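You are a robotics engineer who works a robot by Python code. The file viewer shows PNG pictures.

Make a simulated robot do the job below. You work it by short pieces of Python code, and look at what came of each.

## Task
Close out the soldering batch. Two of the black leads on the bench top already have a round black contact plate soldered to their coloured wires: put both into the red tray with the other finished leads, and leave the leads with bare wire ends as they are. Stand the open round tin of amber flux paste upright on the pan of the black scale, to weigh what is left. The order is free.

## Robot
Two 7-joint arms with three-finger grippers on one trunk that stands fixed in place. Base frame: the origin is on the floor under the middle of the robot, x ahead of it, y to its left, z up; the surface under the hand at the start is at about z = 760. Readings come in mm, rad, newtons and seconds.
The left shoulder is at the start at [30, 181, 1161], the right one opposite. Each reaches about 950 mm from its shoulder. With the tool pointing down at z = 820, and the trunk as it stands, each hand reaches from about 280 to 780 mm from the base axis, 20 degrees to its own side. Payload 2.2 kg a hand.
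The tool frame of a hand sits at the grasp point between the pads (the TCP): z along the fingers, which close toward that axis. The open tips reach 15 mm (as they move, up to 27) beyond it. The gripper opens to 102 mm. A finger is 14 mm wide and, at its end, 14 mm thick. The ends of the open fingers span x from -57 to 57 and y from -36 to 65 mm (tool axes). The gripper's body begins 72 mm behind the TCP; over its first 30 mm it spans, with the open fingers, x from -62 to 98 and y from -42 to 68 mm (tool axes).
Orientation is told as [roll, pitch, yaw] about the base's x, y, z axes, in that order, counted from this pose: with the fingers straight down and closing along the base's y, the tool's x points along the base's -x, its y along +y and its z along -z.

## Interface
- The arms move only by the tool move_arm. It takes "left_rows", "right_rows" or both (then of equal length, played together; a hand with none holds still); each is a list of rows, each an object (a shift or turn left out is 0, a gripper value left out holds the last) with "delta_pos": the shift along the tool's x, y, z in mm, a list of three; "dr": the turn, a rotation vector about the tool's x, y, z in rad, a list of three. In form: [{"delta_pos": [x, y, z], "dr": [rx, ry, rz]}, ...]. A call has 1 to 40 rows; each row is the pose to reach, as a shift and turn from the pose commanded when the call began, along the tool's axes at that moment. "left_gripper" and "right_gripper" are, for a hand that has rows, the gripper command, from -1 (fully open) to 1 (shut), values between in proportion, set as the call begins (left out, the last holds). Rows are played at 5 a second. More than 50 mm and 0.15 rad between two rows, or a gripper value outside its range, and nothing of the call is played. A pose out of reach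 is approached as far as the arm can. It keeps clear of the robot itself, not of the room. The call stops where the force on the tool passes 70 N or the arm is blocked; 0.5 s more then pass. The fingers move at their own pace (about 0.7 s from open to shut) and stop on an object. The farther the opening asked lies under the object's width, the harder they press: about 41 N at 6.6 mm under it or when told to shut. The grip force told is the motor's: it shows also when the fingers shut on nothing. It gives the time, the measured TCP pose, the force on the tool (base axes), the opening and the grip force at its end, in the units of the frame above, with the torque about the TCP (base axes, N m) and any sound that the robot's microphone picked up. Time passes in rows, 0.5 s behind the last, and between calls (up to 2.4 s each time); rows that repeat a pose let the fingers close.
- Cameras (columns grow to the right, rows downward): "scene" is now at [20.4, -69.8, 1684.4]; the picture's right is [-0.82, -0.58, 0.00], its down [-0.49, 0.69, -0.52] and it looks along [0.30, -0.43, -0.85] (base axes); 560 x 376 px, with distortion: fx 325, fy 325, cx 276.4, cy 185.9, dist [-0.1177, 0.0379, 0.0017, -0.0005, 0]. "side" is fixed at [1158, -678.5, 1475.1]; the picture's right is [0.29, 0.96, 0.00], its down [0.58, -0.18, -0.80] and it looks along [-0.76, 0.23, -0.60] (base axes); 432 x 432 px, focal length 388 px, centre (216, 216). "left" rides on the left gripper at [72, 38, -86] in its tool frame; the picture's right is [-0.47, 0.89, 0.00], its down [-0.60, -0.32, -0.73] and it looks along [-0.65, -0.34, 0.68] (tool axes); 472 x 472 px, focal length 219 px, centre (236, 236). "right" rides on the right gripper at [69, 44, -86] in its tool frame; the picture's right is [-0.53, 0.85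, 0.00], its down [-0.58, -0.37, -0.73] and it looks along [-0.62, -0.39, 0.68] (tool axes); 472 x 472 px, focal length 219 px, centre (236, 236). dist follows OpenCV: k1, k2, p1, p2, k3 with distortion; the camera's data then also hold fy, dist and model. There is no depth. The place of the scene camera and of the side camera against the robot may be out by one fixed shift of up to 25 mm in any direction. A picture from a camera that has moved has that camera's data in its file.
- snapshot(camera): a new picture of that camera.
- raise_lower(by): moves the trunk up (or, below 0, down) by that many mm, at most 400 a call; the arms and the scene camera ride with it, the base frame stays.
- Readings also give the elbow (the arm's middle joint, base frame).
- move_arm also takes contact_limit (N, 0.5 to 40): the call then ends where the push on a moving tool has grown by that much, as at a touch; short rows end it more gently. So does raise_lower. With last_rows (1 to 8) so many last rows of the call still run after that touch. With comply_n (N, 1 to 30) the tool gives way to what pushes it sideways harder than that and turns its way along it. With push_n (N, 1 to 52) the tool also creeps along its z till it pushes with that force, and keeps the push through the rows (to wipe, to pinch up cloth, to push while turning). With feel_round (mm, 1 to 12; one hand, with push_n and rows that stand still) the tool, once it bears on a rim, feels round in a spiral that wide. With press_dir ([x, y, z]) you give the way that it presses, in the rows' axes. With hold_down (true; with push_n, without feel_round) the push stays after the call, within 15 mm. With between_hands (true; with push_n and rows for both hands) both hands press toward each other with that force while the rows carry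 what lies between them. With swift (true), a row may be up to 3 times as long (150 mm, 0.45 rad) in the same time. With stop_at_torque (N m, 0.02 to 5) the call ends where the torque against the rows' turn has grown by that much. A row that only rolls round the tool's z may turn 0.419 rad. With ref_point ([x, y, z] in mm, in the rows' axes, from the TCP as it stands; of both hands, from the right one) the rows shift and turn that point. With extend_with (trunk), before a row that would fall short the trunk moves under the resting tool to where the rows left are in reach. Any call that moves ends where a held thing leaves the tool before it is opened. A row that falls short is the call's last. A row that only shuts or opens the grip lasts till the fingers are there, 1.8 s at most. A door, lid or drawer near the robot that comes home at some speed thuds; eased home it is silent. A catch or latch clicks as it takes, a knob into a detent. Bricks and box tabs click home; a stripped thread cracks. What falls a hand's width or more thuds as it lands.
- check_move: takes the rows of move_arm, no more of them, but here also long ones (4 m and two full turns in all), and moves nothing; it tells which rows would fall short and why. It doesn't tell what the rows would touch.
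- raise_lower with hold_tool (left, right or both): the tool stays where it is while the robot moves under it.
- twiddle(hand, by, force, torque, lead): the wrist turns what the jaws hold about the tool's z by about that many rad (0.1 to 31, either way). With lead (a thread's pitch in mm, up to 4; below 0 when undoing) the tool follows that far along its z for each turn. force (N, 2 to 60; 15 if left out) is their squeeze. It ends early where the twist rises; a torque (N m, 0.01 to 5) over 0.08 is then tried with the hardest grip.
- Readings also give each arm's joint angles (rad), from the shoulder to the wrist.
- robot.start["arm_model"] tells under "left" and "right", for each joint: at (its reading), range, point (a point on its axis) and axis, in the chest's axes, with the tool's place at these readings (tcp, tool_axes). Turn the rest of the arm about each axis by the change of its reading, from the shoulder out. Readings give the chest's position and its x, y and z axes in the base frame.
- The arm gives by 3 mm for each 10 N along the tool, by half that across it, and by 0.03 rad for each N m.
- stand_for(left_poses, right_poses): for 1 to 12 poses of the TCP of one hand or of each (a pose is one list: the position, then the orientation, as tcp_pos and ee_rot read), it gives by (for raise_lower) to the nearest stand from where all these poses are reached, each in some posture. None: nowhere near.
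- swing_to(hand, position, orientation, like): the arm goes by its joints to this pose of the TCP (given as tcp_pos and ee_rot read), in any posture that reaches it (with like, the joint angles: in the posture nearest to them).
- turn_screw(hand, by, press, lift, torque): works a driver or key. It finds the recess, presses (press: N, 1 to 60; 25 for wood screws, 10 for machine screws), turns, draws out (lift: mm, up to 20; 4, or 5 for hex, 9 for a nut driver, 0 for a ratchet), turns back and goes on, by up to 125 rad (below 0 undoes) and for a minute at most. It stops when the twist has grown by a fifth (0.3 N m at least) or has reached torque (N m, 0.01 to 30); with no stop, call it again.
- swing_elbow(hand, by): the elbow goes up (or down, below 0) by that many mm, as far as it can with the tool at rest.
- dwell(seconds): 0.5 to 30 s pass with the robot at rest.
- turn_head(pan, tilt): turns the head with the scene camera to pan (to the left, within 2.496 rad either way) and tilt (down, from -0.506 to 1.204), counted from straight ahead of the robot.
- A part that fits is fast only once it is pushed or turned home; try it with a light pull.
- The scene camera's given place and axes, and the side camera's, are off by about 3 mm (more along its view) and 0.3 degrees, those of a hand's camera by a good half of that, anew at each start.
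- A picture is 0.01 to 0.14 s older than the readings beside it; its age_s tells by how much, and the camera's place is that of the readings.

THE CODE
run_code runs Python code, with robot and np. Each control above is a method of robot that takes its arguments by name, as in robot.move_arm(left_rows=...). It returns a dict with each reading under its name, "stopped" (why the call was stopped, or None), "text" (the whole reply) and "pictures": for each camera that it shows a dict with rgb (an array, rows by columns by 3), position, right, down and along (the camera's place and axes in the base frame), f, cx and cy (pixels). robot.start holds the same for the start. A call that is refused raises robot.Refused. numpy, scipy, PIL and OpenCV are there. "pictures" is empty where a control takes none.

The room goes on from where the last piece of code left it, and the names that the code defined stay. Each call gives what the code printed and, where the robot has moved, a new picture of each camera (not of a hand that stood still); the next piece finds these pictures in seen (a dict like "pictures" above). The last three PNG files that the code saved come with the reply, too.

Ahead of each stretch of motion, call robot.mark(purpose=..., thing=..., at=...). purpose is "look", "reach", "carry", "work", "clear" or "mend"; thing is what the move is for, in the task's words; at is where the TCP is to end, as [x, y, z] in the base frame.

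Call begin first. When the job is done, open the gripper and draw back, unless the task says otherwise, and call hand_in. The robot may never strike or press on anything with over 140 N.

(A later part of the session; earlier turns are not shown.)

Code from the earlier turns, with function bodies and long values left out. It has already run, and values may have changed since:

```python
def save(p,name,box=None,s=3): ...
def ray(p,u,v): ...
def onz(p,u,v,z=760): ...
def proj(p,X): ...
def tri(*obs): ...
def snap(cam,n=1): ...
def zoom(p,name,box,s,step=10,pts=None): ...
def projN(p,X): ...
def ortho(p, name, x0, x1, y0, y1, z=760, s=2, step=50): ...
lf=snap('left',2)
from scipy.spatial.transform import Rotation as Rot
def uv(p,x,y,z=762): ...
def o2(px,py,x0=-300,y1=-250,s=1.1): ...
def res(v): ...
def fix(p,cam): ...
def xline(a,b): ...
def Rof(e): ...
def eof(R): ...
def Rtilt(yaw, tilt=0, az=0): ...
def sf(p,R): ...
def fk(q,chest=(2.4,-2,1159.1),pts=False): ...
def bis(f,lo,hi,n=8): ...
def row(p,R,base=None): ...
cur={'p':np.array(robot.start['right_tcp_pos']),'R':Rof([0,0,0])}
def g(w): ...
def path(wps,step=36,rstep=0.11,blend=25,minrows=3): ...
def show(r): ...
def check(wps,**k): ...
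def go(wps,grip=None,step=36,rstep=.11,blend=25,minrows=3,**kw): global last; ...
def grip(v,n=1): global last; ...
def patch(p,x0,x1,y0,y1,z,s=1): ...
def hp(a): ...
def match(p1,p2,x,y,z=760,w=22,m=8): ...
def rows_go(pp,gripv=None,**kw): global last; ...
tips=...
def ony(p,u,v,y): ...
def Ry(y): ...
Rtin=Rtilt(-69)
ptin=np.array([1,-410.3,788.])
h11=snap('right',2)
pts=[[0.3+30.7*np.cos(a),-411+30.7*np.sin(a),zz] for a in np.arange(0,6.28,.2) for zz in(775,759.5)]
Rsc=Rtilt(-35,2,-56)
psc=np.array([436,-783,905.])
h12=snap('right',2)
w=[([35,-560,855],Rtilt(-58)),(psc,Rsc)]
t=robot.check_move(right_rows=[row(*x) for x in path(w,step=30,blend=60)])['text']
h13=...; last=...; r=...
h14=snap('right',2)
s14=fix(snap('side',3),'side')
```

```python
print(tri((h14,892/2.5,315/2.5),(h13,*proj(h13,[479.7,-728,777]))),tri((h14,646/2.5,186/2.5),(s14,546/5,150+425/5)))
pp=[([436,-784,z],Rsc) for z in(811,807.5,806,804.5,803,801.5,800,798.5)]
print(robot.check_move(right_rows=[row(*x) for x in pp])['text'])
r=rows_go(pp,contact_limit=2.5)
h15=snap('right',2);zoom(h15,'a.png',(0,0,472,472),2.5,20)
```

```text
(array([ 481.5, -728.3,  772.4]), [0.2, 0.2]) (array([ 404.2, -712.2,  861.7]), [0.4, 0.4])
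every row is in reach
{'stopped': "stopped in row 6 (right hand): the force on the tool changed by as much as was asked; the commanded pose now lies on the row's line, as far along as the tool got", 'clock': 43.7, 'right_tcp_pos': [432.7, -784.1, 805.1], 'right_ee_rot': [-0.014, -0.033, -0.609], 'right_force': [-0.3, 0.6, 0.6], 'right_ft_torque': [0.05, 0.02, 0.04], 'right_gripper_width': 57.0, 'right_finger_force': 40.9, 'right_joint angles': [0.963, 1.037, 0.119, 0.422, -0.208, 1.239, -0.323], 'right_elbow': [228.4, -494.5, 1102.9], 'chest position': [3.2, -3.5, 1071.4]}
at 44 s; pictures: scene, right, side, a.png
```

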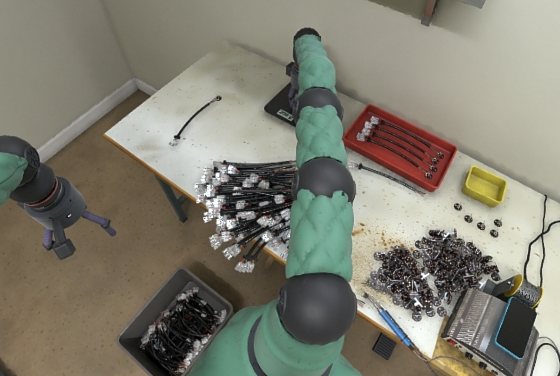

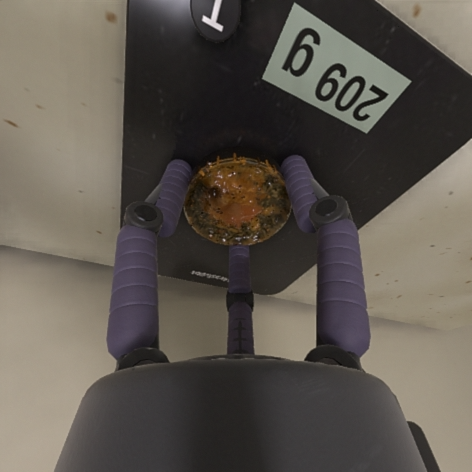

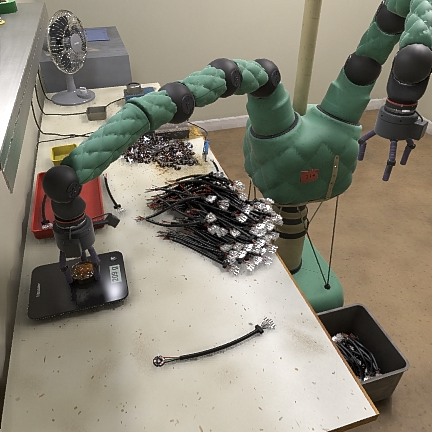

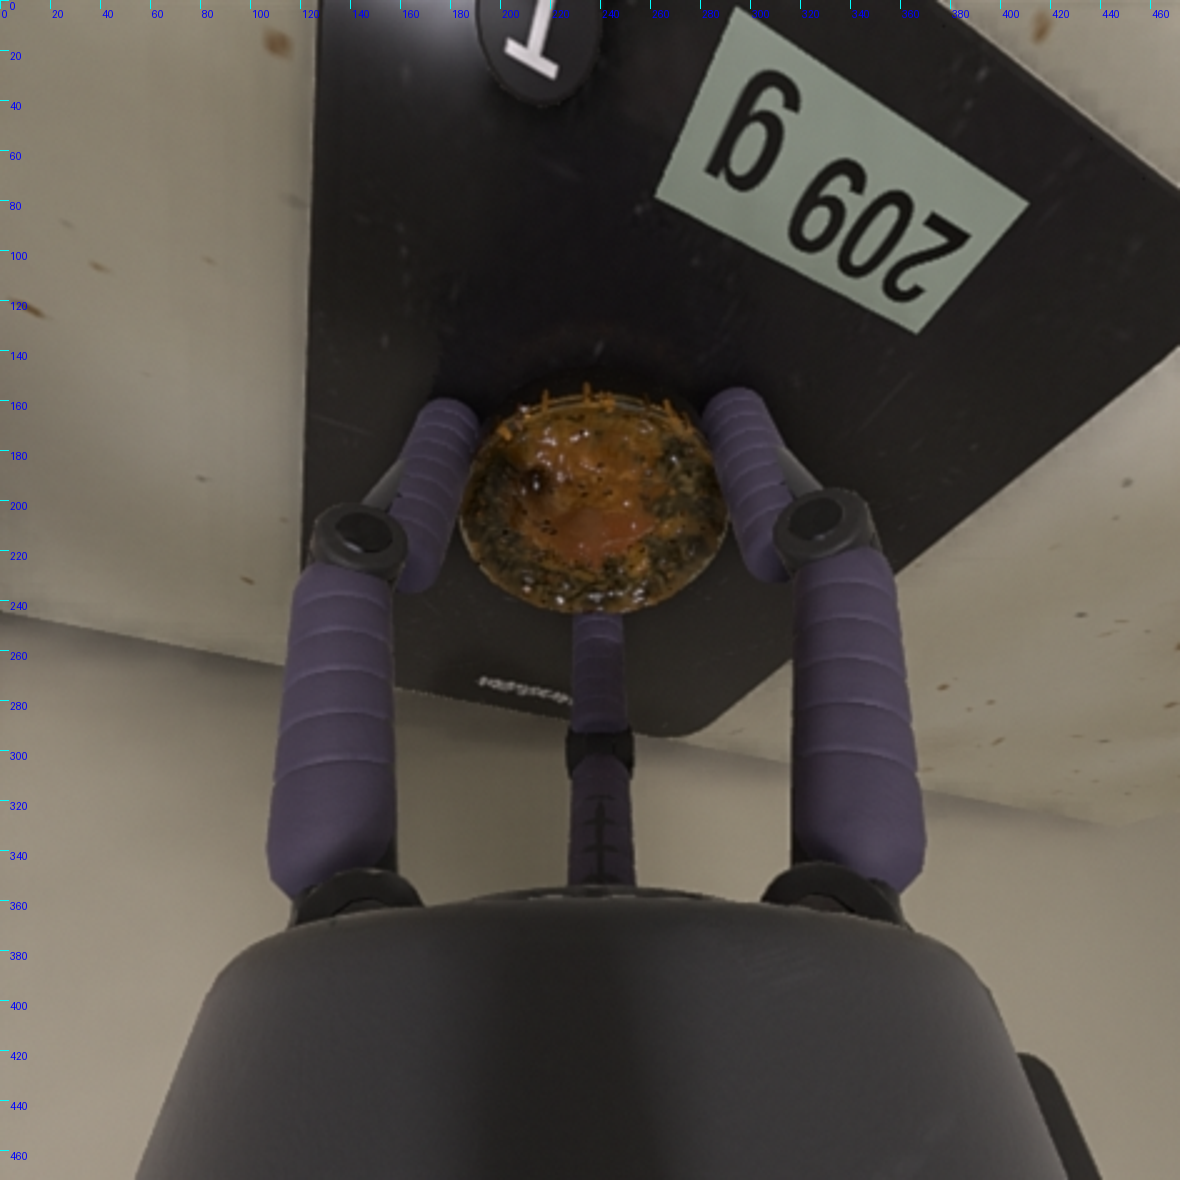

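```python
def centerline(p,ys,z=764,x0=675,x1=735):
    out=[]
    for y in ys:
        a=patch(p,x0,x1,y-1,y+1,z,4).mean(axis=(0,2));m=a<(a.min()+np.median(a))/2
        i=np.where(m)[0];out.append(x0+(i[0]+i[-1])/2/4)
    return np.array(out)
ys=np.arange(-450,-605,-10.)
for p in(s14,lf):
    xs=centerline(p,ys);co=np.polyfit(ys+474,xs,2);print(co,np.degrees(np.arctan(-co[1])))
RA=Rtilt(-17,4,-24);cA=np.array([704,-474,764.]);nA=np.array([np.cos(np.radians(13)),np.sin(np.radians(13)),0])
pA=cA+nA*3.3-RA[:,2]*23.5;preA=pA+[-2,1,35];print(pA,np.linalg.norm(pA-RA[:,2]*228-[31,-182,1073]))
up=np.array([432,-782,845.])
t=robot.check_move(right_rows=[row(*x) for x in path([(up,Rsc),([470,-740,860],Rsc),([670,-510,850],RA),(preA,RA)])]+[row(pA,RA)])['text'];print(t)
robot.mark(purpose='clear',thing='tin of flux paste standing on the scale',at=list(map(float,up)))
grip(g(78))
r=go([(up,Rsc)],minrows=2)
h16=snap('right',2);zoom(h16,'a.png',(0,0,472,472),2.5,20)
```

```text
[ -0.001  -0.228 704.464] 12.839391734042634
[ -0.001  -0.235 704.384] 13.2114324617851
[ 705.718 -472.591  787.443] 721.0763522159556
every row is in reach
{'stopped': None, 'clock': 44.7, 'right_tcp_pos': [433.4, -783.8, 805.6], 'right_ee_rot': [-0.014, -0.031, -0.609], 'right_force': [-0.7, 0.6, -0.3], 'right_ft_torque': [0.01, 0.01, 0.02], 'right_gripper_width': 76.3, 'right_finger_force': 0.1, 'right_joint angles': [0.963, 1.031, 0.124, 0.428, -0.208, 1.236, -0.321], 'right_elbow': [229.8, -496.1, 1105.6], 'chest position': [3.3, -3.6, 1071.4]}
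{'stopped': None, 'clock': 46.2, 'right_tcp_pos': [431.8, -780.9, 844.6], 'right_ee_rot': [-0.014, -0.031, -0.609], 'right_force': [0.3, 0.8, 1.7], 'right_ft_torque': [0.03, 0.04, 0.04], 'right_gripper_width': 76.3, 'right_finger_force': 0.0, 'right_joint angles': [0.951, 0.932, 0.148, 0.485, -0.211, 1.255, -0.312], 'right_elbow': [226.2, -490.0, 1136.4], 'chest position': [3.3, -3.6, 1071.4]}
at 46 s; pictures: scene, right, side, a.png
```

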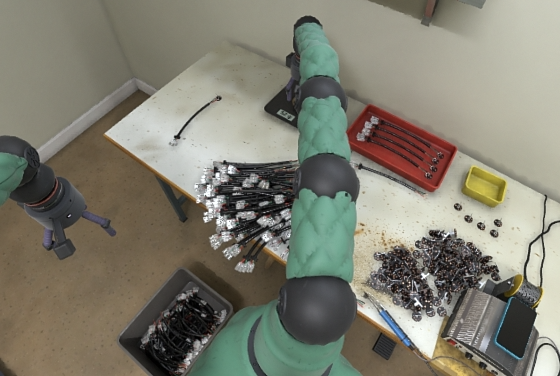

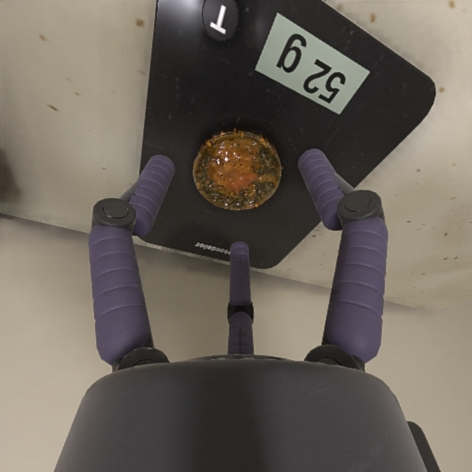

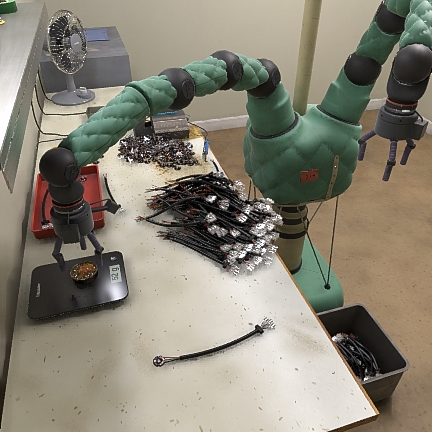

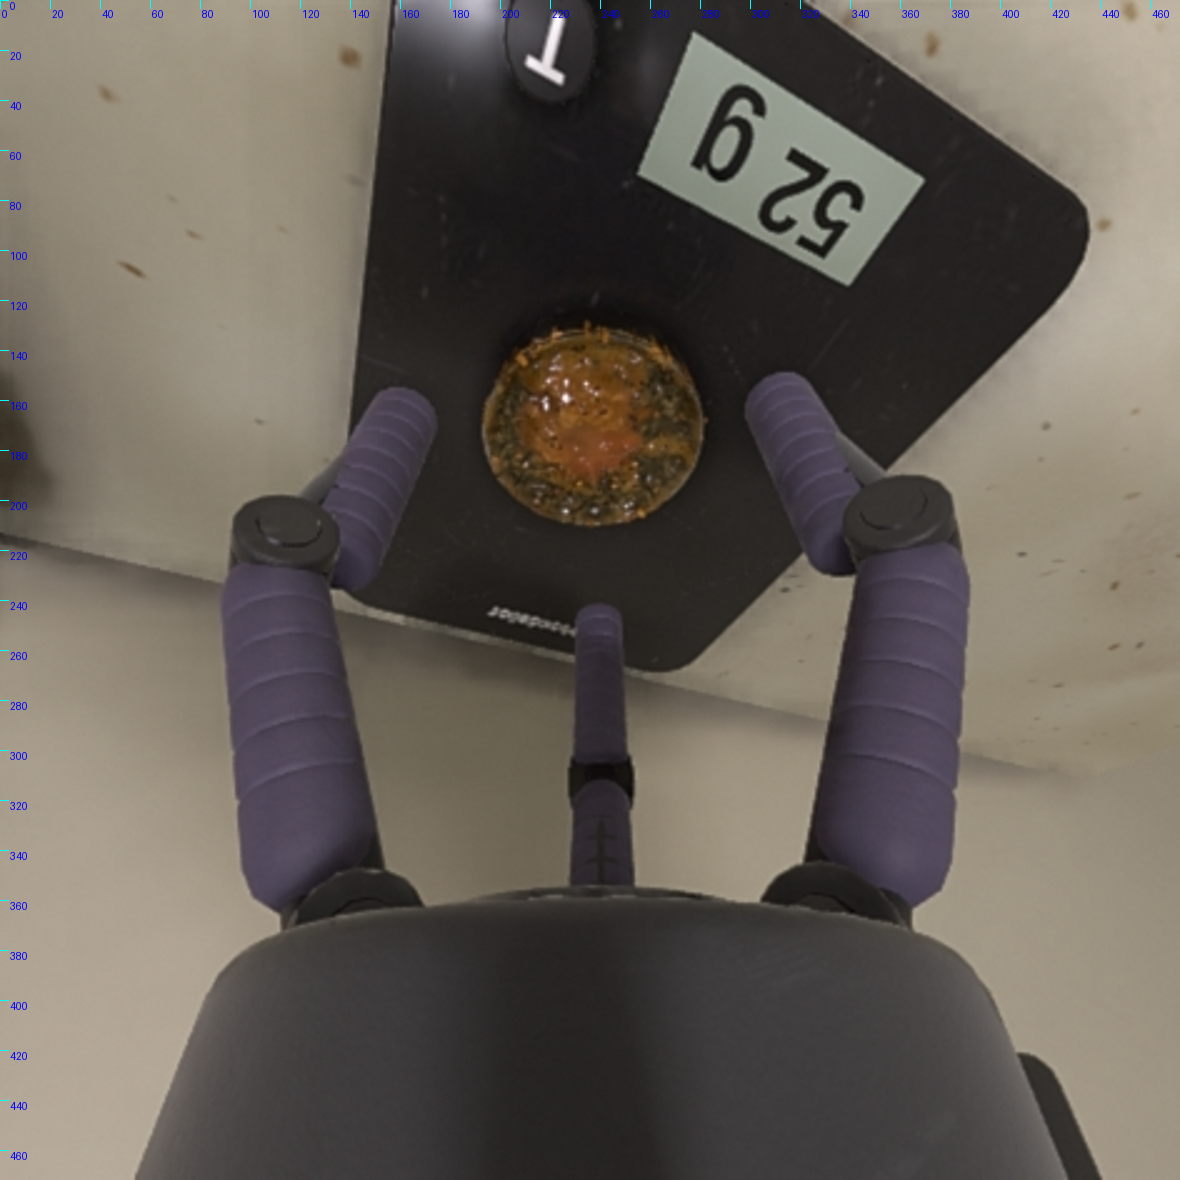

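```python
RA=Rtilt(-17,4.7,-20);cA=np.array([704.4,-474,764.])
pA=cA+nA*3.3-RA[:,2]*23.5;preA=pA+[-1,0,25];print(pA,np.linalg.norm(pA-RA[:,2]*228-[31,-182,1073]))
robot.mark(purpose='reach',thing='black lead with contact plate at the end of the bench',at=list(map(float,pA)))
r=go([([675,-510,848],RA),(preA,RA)],grip=g(36),blend=40)
h17=snap('right',2)
pts=tips(pA,RA,34,27)
zoom(h17,'a.png',(60,0,420,300),3.5,20,pts);ortho(h17,'b.png',640,780,-680,-390,764,4,20)
```

```text
[ 705.806 -472.599  787.421] 718.4411525714673
{'stopped': None, 'clock': 49.5, 'right_tcp_pos': [707.0, -473.1, 812.0], 'right_ee_rot': [-0.001, -0.078, -0.295], 'right_force': [0.3, -0.7, -0.3], 'right_ft_torque': [0.0, -0.01, -0.01], 'right_gripper_width': 34.1, 'right_finger_force': 0.0, 'right_joint angles': [0.401, 1.18, 0.126, 0.412, -0.333, 1.216, -0.035], 'right_elbow': [365.2, -345.5, 1104.8], 'chest position': [4.6, -1.4, 1072.0]}
at 50 s; pictures: scene, right, side, a.png, b.png
```

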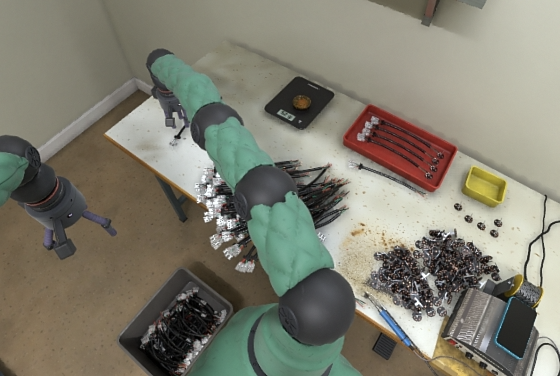

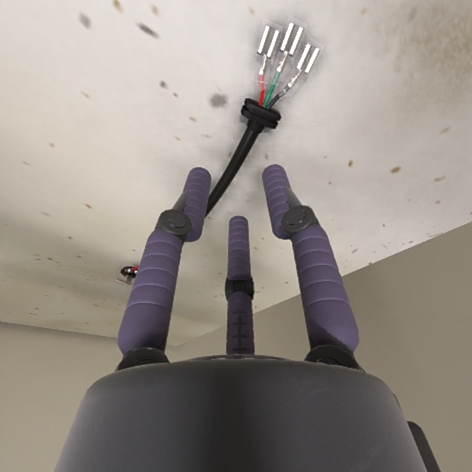

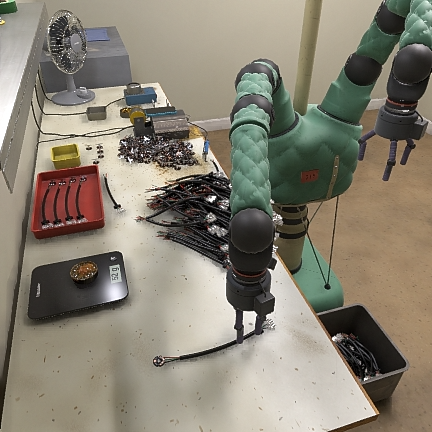

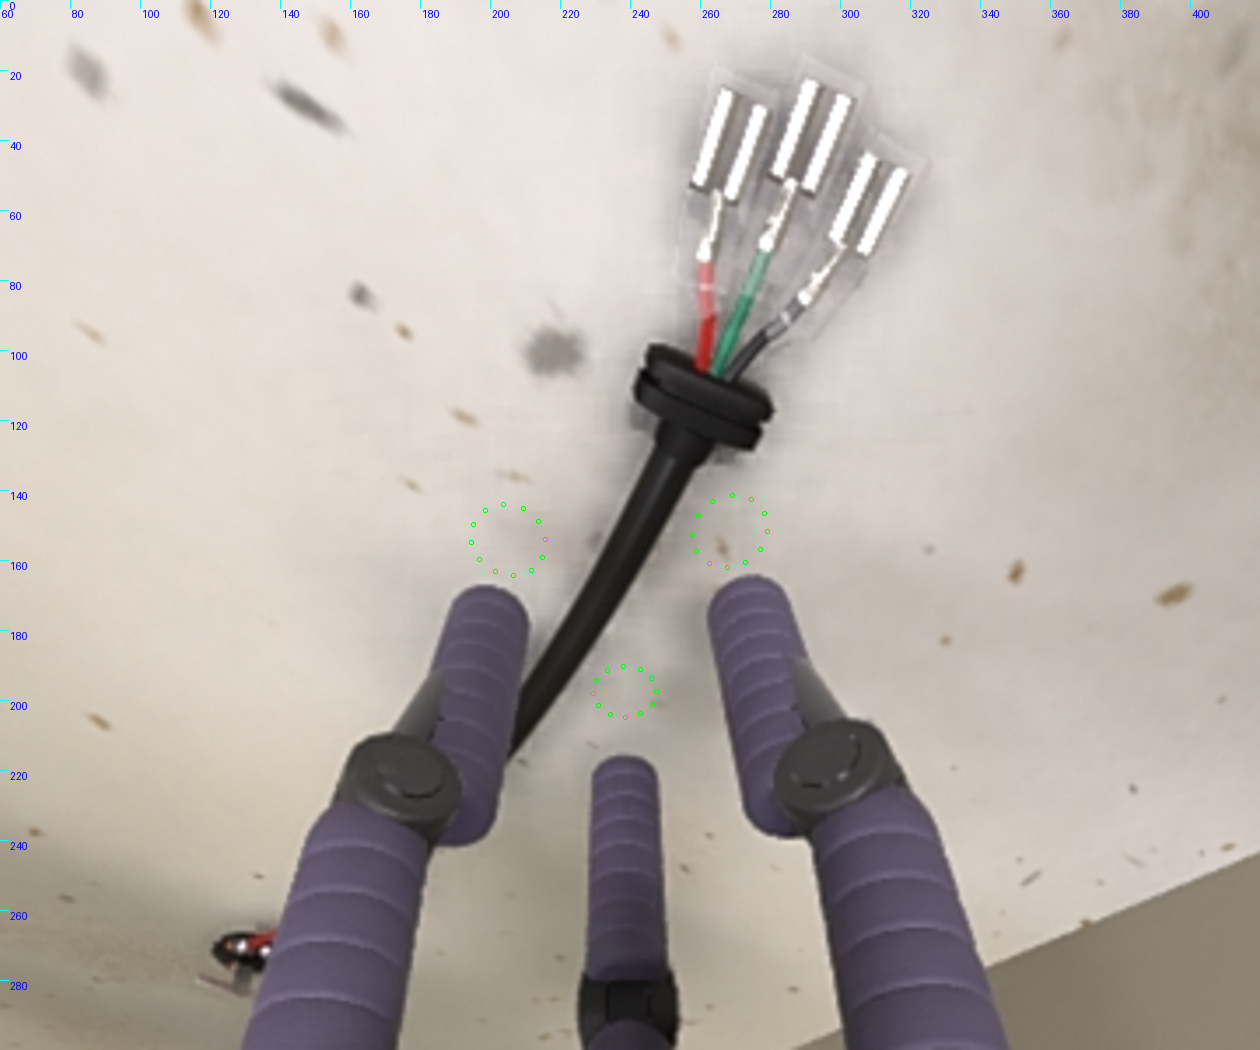

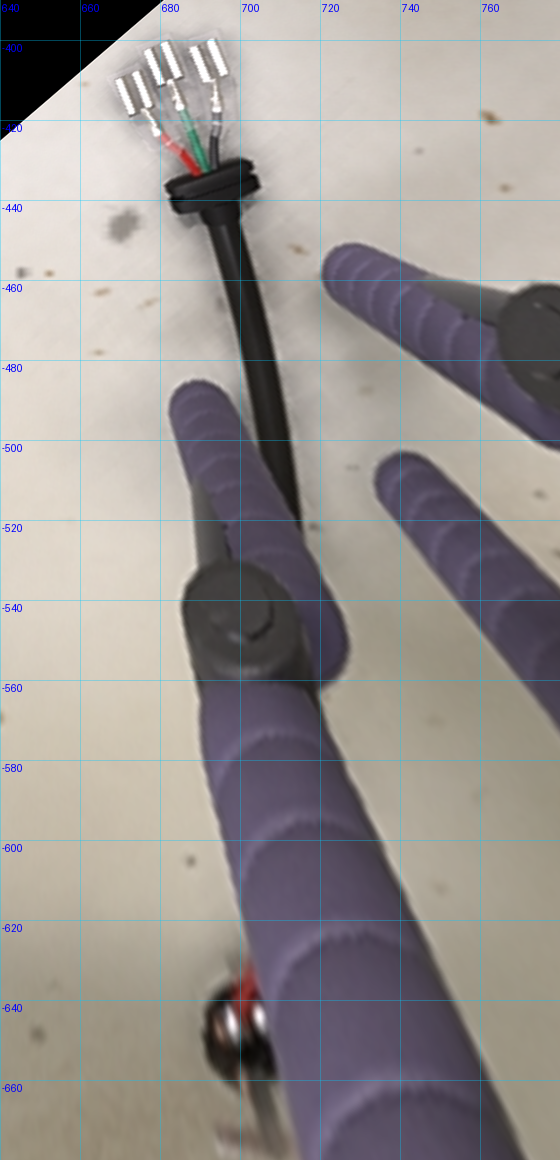

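```python
r=rows_go([([704.6,-472.6,z],RA) for z in(800,793.5,791.5,790,788.5,787,785.5,784)],contact_limit=3)
if r['right_tcp_pos'][2]<791.5:
    r=grip(1.0)
h18=snap('right',2);s18=fix(snap('side',3),'side')
zoom(h18,'a.png',(60,40,420,340),3.5,20);zoom(s18,'b.png',(140,280,300,390),7,20)
```

```text
{'stopped': "stopped in row 8 (right hand): the force on the tool changed by as much as was asked; the commanded pose now lies on the row's line, as far along as the tool got", 'clock': 52.0, 'right_tcp_pos': [706.0, -473.8, 789.4], 'right_ee_rot': [-0.001, -0.077, -0.297], 'right_force': [0.3, 0.2, 1.1], 'right_ft_torque': [0.06, 0.01, -0.02], 'right_gripper_width': 34.1, 'right_finger_force': 0.0, 'right_joint angles': [0.41, 1.239, 0.103, 0.386, -0.333, 1.204, -0.04], 'right_elbow': [369.8, -340.9, 1085.5], 'chest position': [4.6, -1.3, 1072.0]}
{'stopped': None, 'clock': 53.0, 'right_tcp_pos': [706.0, -472.8, 789.6], 'right_ee_rot': [-0.007, -0.081, -0.296], 'right_force': [-0.6, 0.3, 0.4], 'right_ft_torque': [0.02, 0.01, 0.03], 'right_gripper_width': 11.1, 'right_finger_force': 40.4, 'right_joint angles': [0.408, 1.211, 0.129, 0.405, -0.34, 1.182, -0.03], 'right_elbow': [368.2, -343.0, 1089.3], 'chest position': [4.6, -1.4, 1072.0]}
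at 53 s; pictures: scene, right, side, a.png, b.png
```

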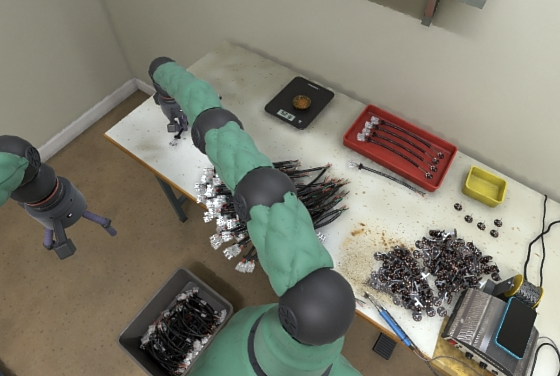

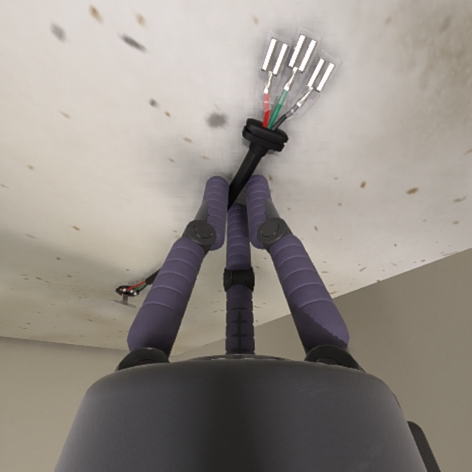

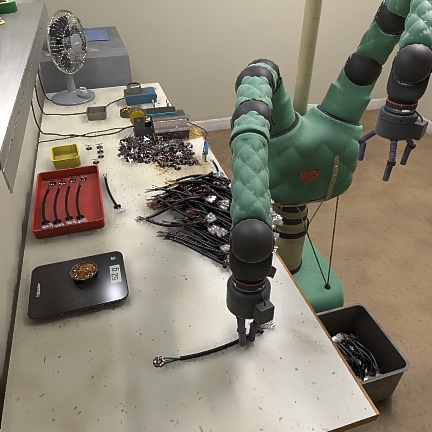

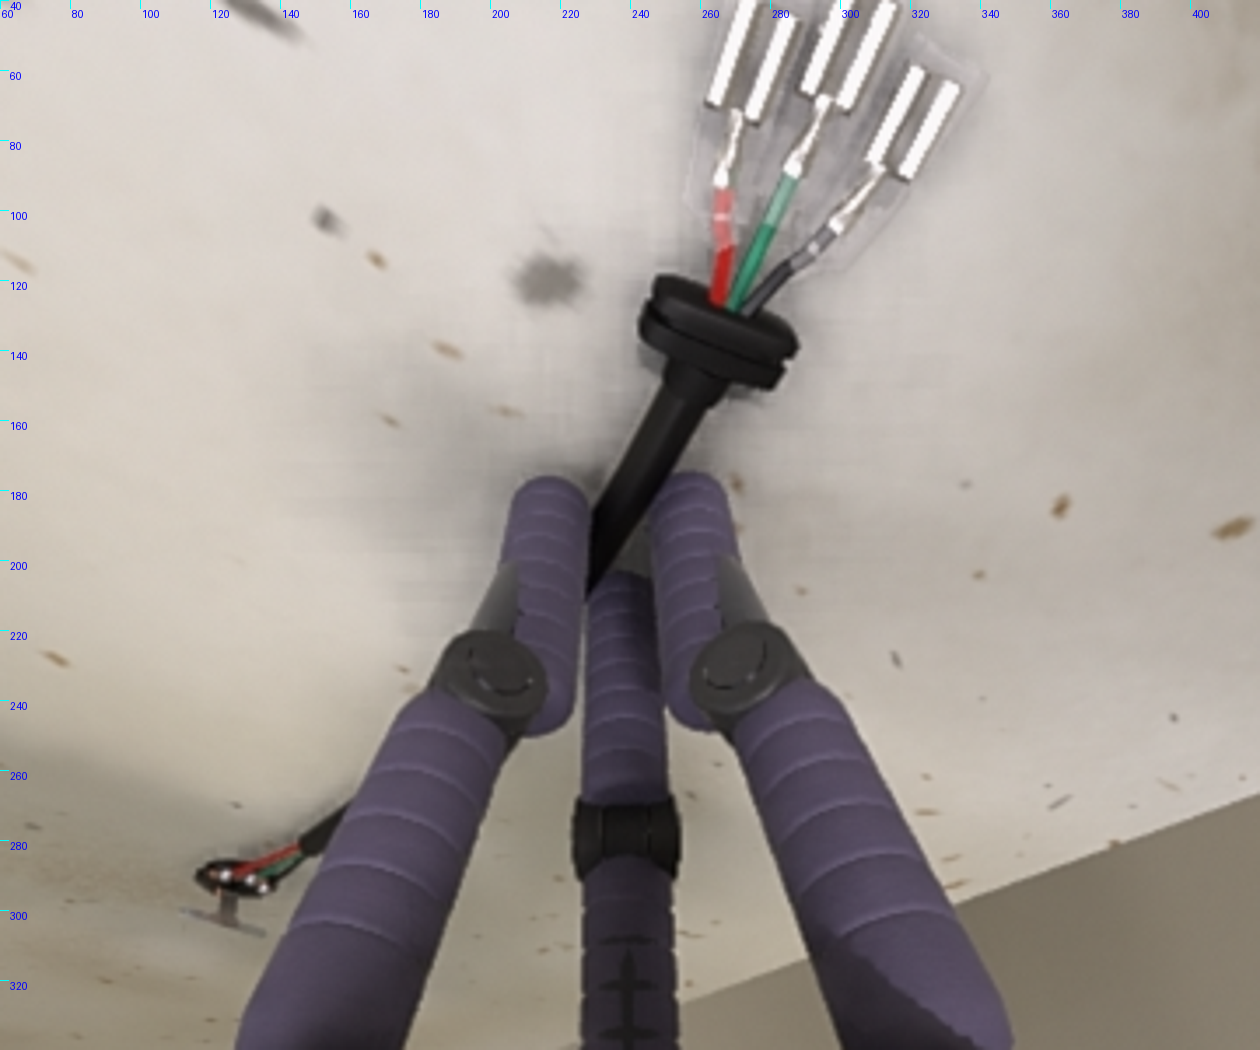

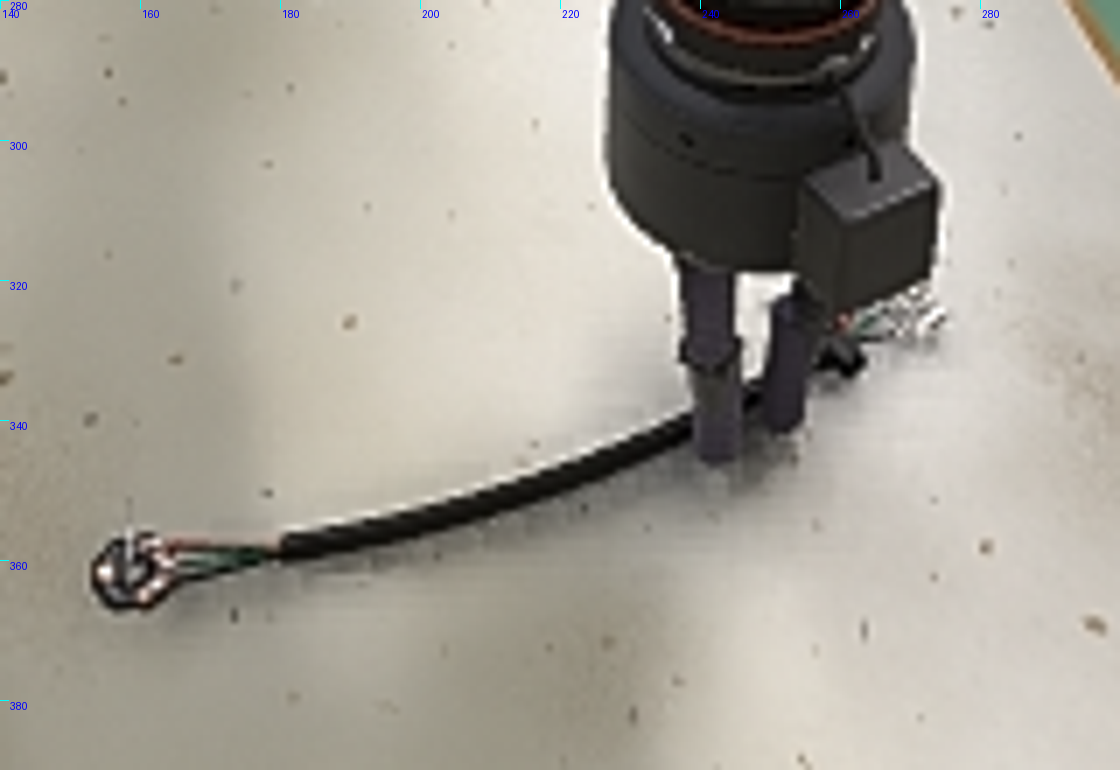

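```python
gp=np.array(last['right_tcp_pos']);gR=Rof(last['right_ee_rot'])
cur['p']=np.array([704.6,-472.6,789.2]);cur['R']=RA
robot.mark(purpose='carry',thing='second lead with contact plate, into the red tray',at=[135,-768,794])
r=rows_go([(cur['p']+d,RA) for d in([0,0,4],[0,0,13],[-2,0,28],[-5,0,40])])
h19=snap('right',2);s19=fix(snap('side',3),'side')
zoom(h19,'a.png',(60,20,420,320),3.5,20);zoom(s19,'b.png',(140,270,300,380),7,20)
```

```text
{'stopped': None, 'clock': 54.5, 'right_tcp_pos': [702.3, -471.9, 828.4], 'right_ee_rot': [-0.005, -0.083, -0.299], 'right_force': [-0.7, -0.3, 0.1], 'right_ft_torque': [0.02, -0.03, -0.01], 'right_gripper_width': 11.1, 'right_finger_force': 41.3, 'right_joint angles': [0.393, 1.105, 0.161, 0.466, -0.342, 1.201, -0.019], 'right_elbow': [359.9, -346.0, 1125.2], 'chest position': [4.7, -1.4, 1072.0]}
at 54 s; pictures: scene, right, side, a.png, b.png
```

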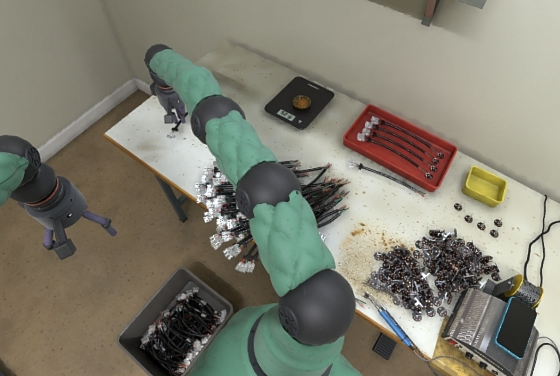

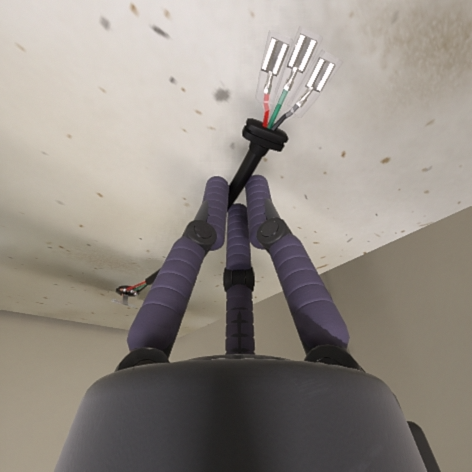

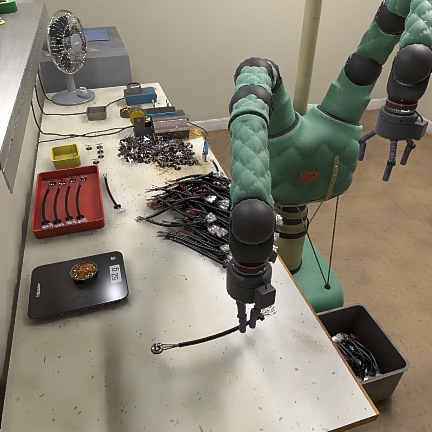

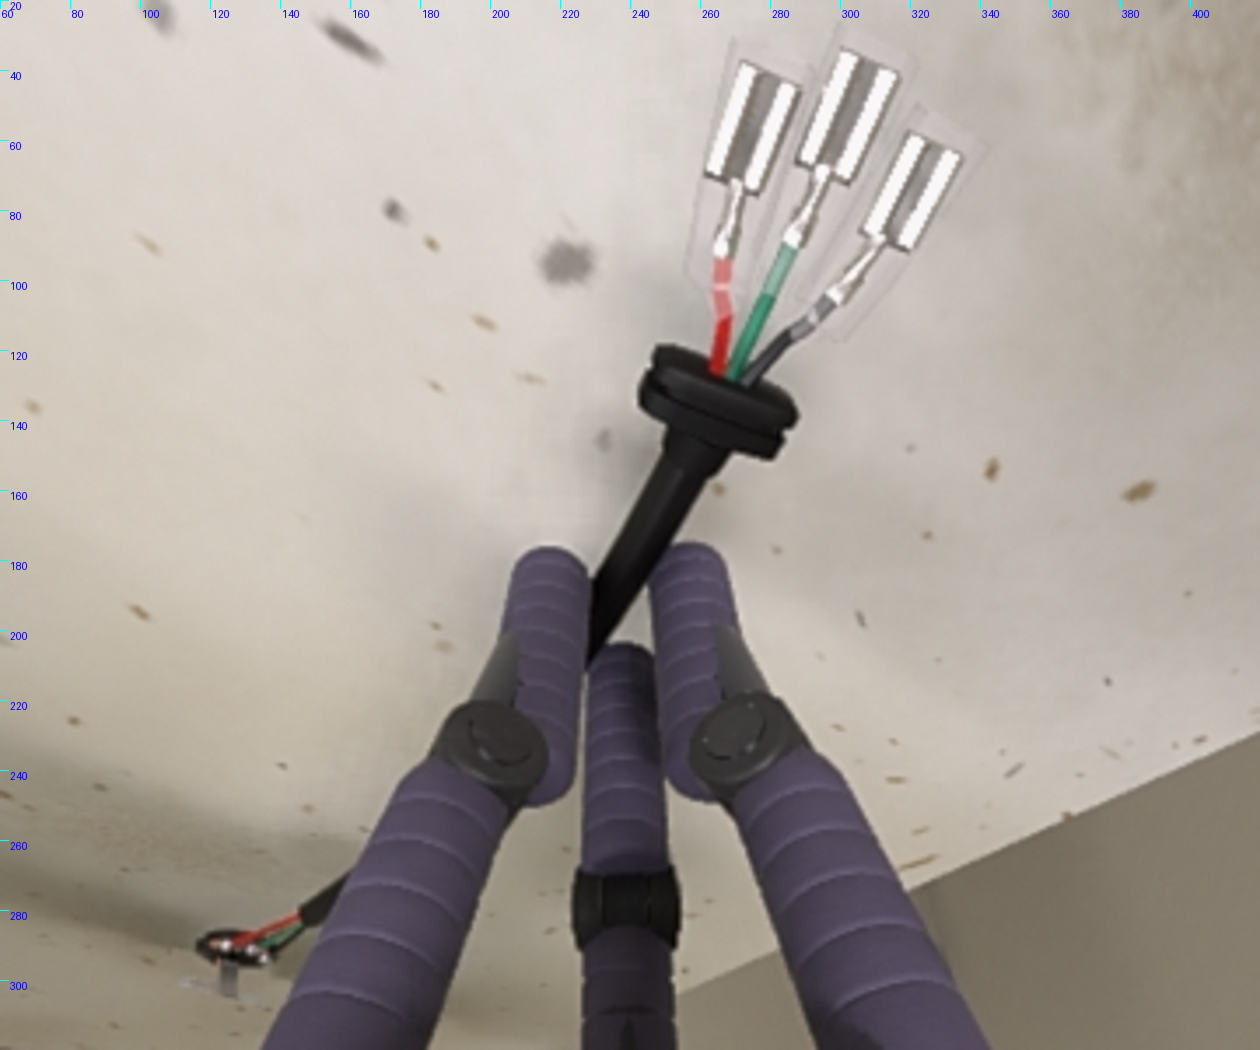

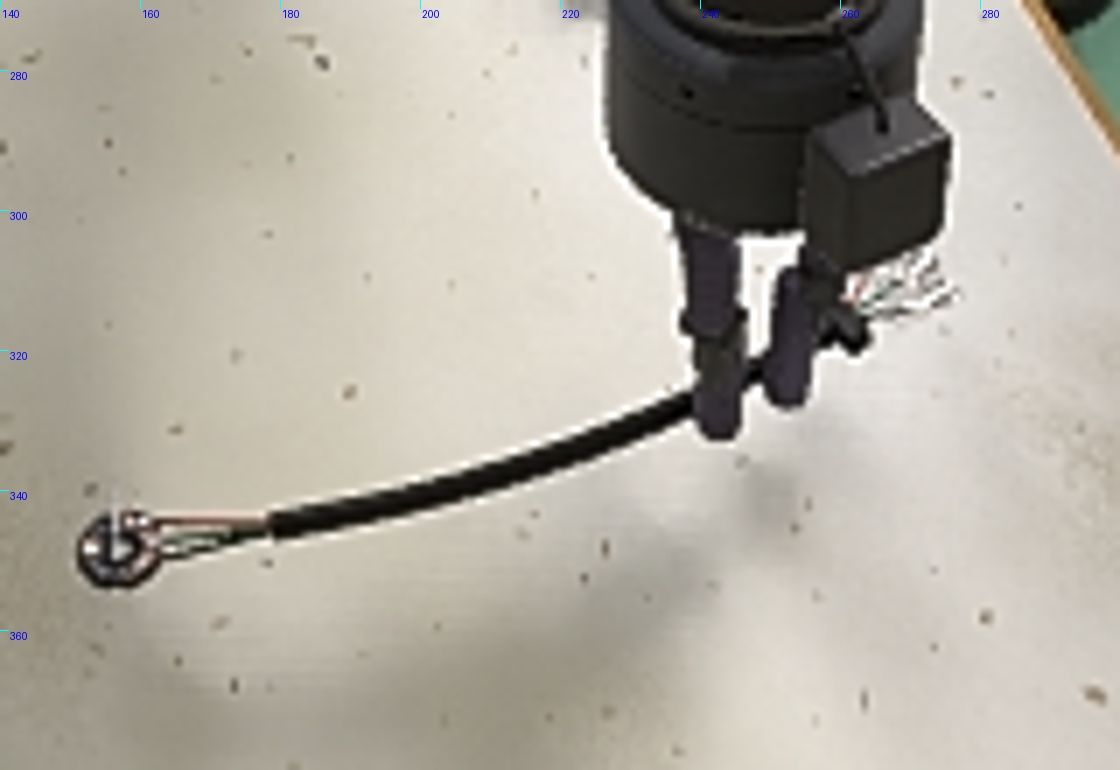

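```python
tp=np.array(last['right_tcp_pos']);Rt=Rof(last['right_ee_rot'])
pl,e=tri((h19,60+233/3.5,20+948/3.5),(s19,140+117/7,270+549/7));print(pl,e)
gr,e=tri((h19,60+718/3.5,20+402/3.5),(s19,140+838/7,270+318/7));print(gr,e)
gr=onz(h19,60+718/3.5,20+402/3.5,804)
c1=onz(h19,60+735/3.5,20+38/3.5,803);c2=onz(h19,60+987/3.5,20+146/3.5,803)
loc=[Rt.T@(x-tp) for x in(pl,gr,c1,c2)];print(pl,gr,c1,c2)
c19=fix(snap('scene',4),'scene')
ortho(c19,'a.png',-100,260,-930,-660,765,3,20);ortho(s19,'b.png',-100,260,-930,-660,765,3,20)
for dy in(-93,-94,-95):
    RT=Rot.from_euler('z',dy,degrees=True).as_matrix()@RA;pT=np.array([135,-768,793.])
    print(dy,[(pT+RT@l).round(1) for l in loc])
```

```text
[ 700.3 -655.9  799. ] [0.3, 0.3]
[ 688.5 -437.   803.9] [0.4, 0.4]
[ 700.3 -655.9  799. ] [ 688.679 -436.616  804.   ] [ 663.059 -410.01   803.   ] [ 691.154 -397.659  803.   ]
-93 [array([ -48.6, -756.8,  763.4]), array([ 170.9, -756.1,  768.6]), array([ 198.8, -731.9,  767.7]), array([ 209.7, -760.5,  767.7])]
-94 [array([ -48.4, -753.6,  763.4]), array([ 171.1, -756.8,  768.6]), array([ 199.4, -733. ,  767.7]), array([ 209.8, -761.9,  767.7])]
-95 [array([ -48.1, -750.4,  763.4]), array([ 171.3, -757.4,  768.6]), array([ 200. , -734.1,  767.7]), array([ 209.9, -763.2,  767.7])]
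at 54 s; pictures: a.png, b.png
```

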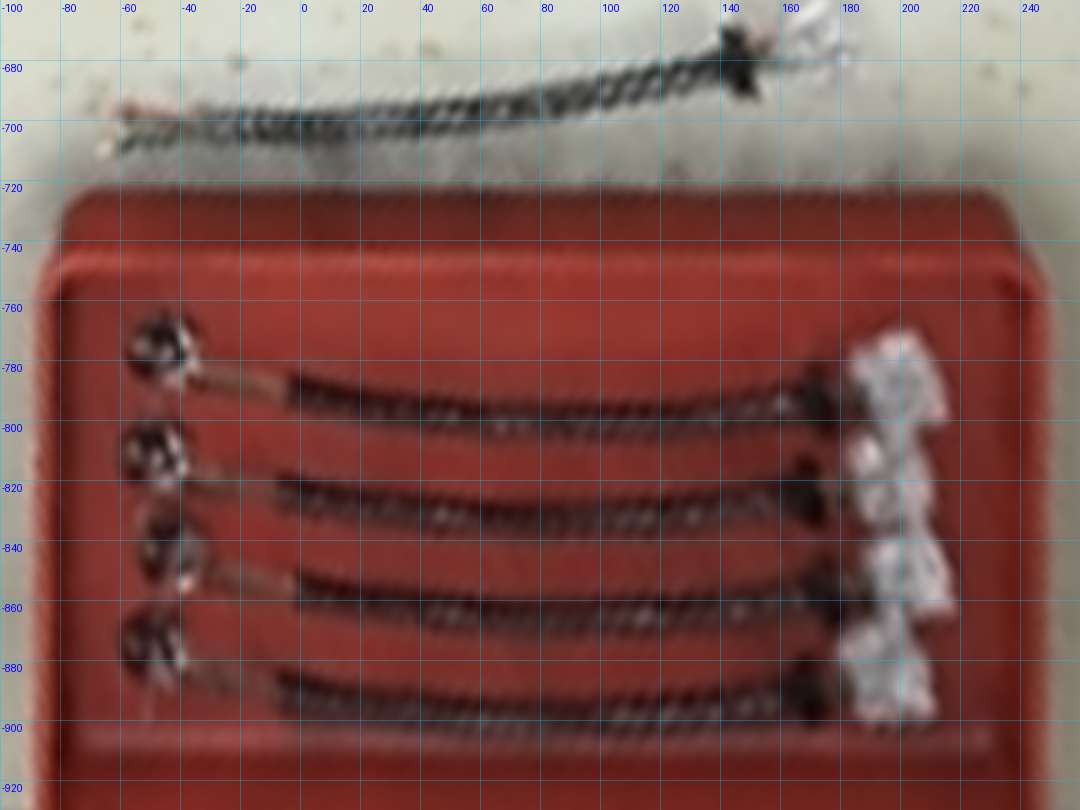

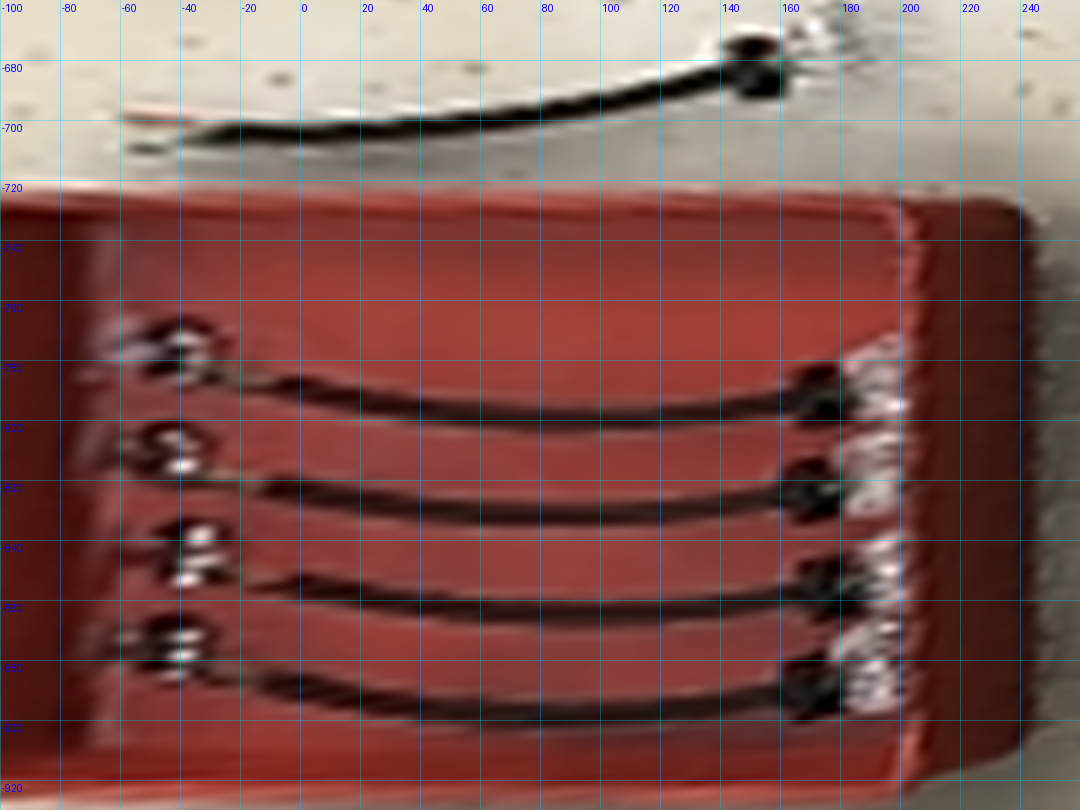

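```python
def RZ(d): return Rot.from_euler('z',d,degrees=True).as_matrix()@RA
RT=RZ(-96.5);pT=np.array([135,-769,793.])
w=[([640,-508,865],RZ(-10)),([170,-752,865],RZ(-92)),(pT+[0,0,40],RT)]
t=robot.check_move(right_rows=[row(*x) for x in path(w,step=32,blend=40)]+[row(pT,RT)])['text'];print(t)
if t.startswith('every'):
    r=go(w,step=32,blend=40)
h20=snap('right',2);s20=fix(snap('side',3),'side')
tp=np.array(last['right_tcp_pos']);Rt=Rof(last['right_ee_rot'])
now=[tp+Rt@l for l in loc];print([x.round(1) for x in now])
zoom(h20,'a.png',(0,0,472,400),2.8,20,now+[x-[0,0,40] for x in now]);zoom(s20,'b.png',(20,130,160,250),7,20,now)
ortho(h20,'c.png',-100,260,-860,-660,765,3,20)
```

```text
every row is in reach
{'stopped': None, 'clock': 60.5, 'right_tcp_pos': [135.2, -768.8, 831.9], 'right_ee_rot': [-0.006, -0.073, -1.981], 'right_force': [0.4, 0.2, 0.5], 'right_ft_torque': [0.01, -0.01, -0.01], 'right_gripper_width': 11.1, 'right_finger_force': 41.1, 'right_joint angles': [1.368, 0.267, 0.564, 1.114, -0.162, 0.796, 0.709], 'right_elbow': [73.6, -474.4, 1262.4], 'chest position': [2.2, -3.6, 1072.2]}
[array([ -47.3, -746.1,  802.2]), array([ 171.9, -758.9,  807.7]), array([ 201.1, -736.4,  807. ]), array([ 210.3, -765.7,  806.8])]
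at 60 s; pictures: scene, right, side, a.png, b.png, c.png
```

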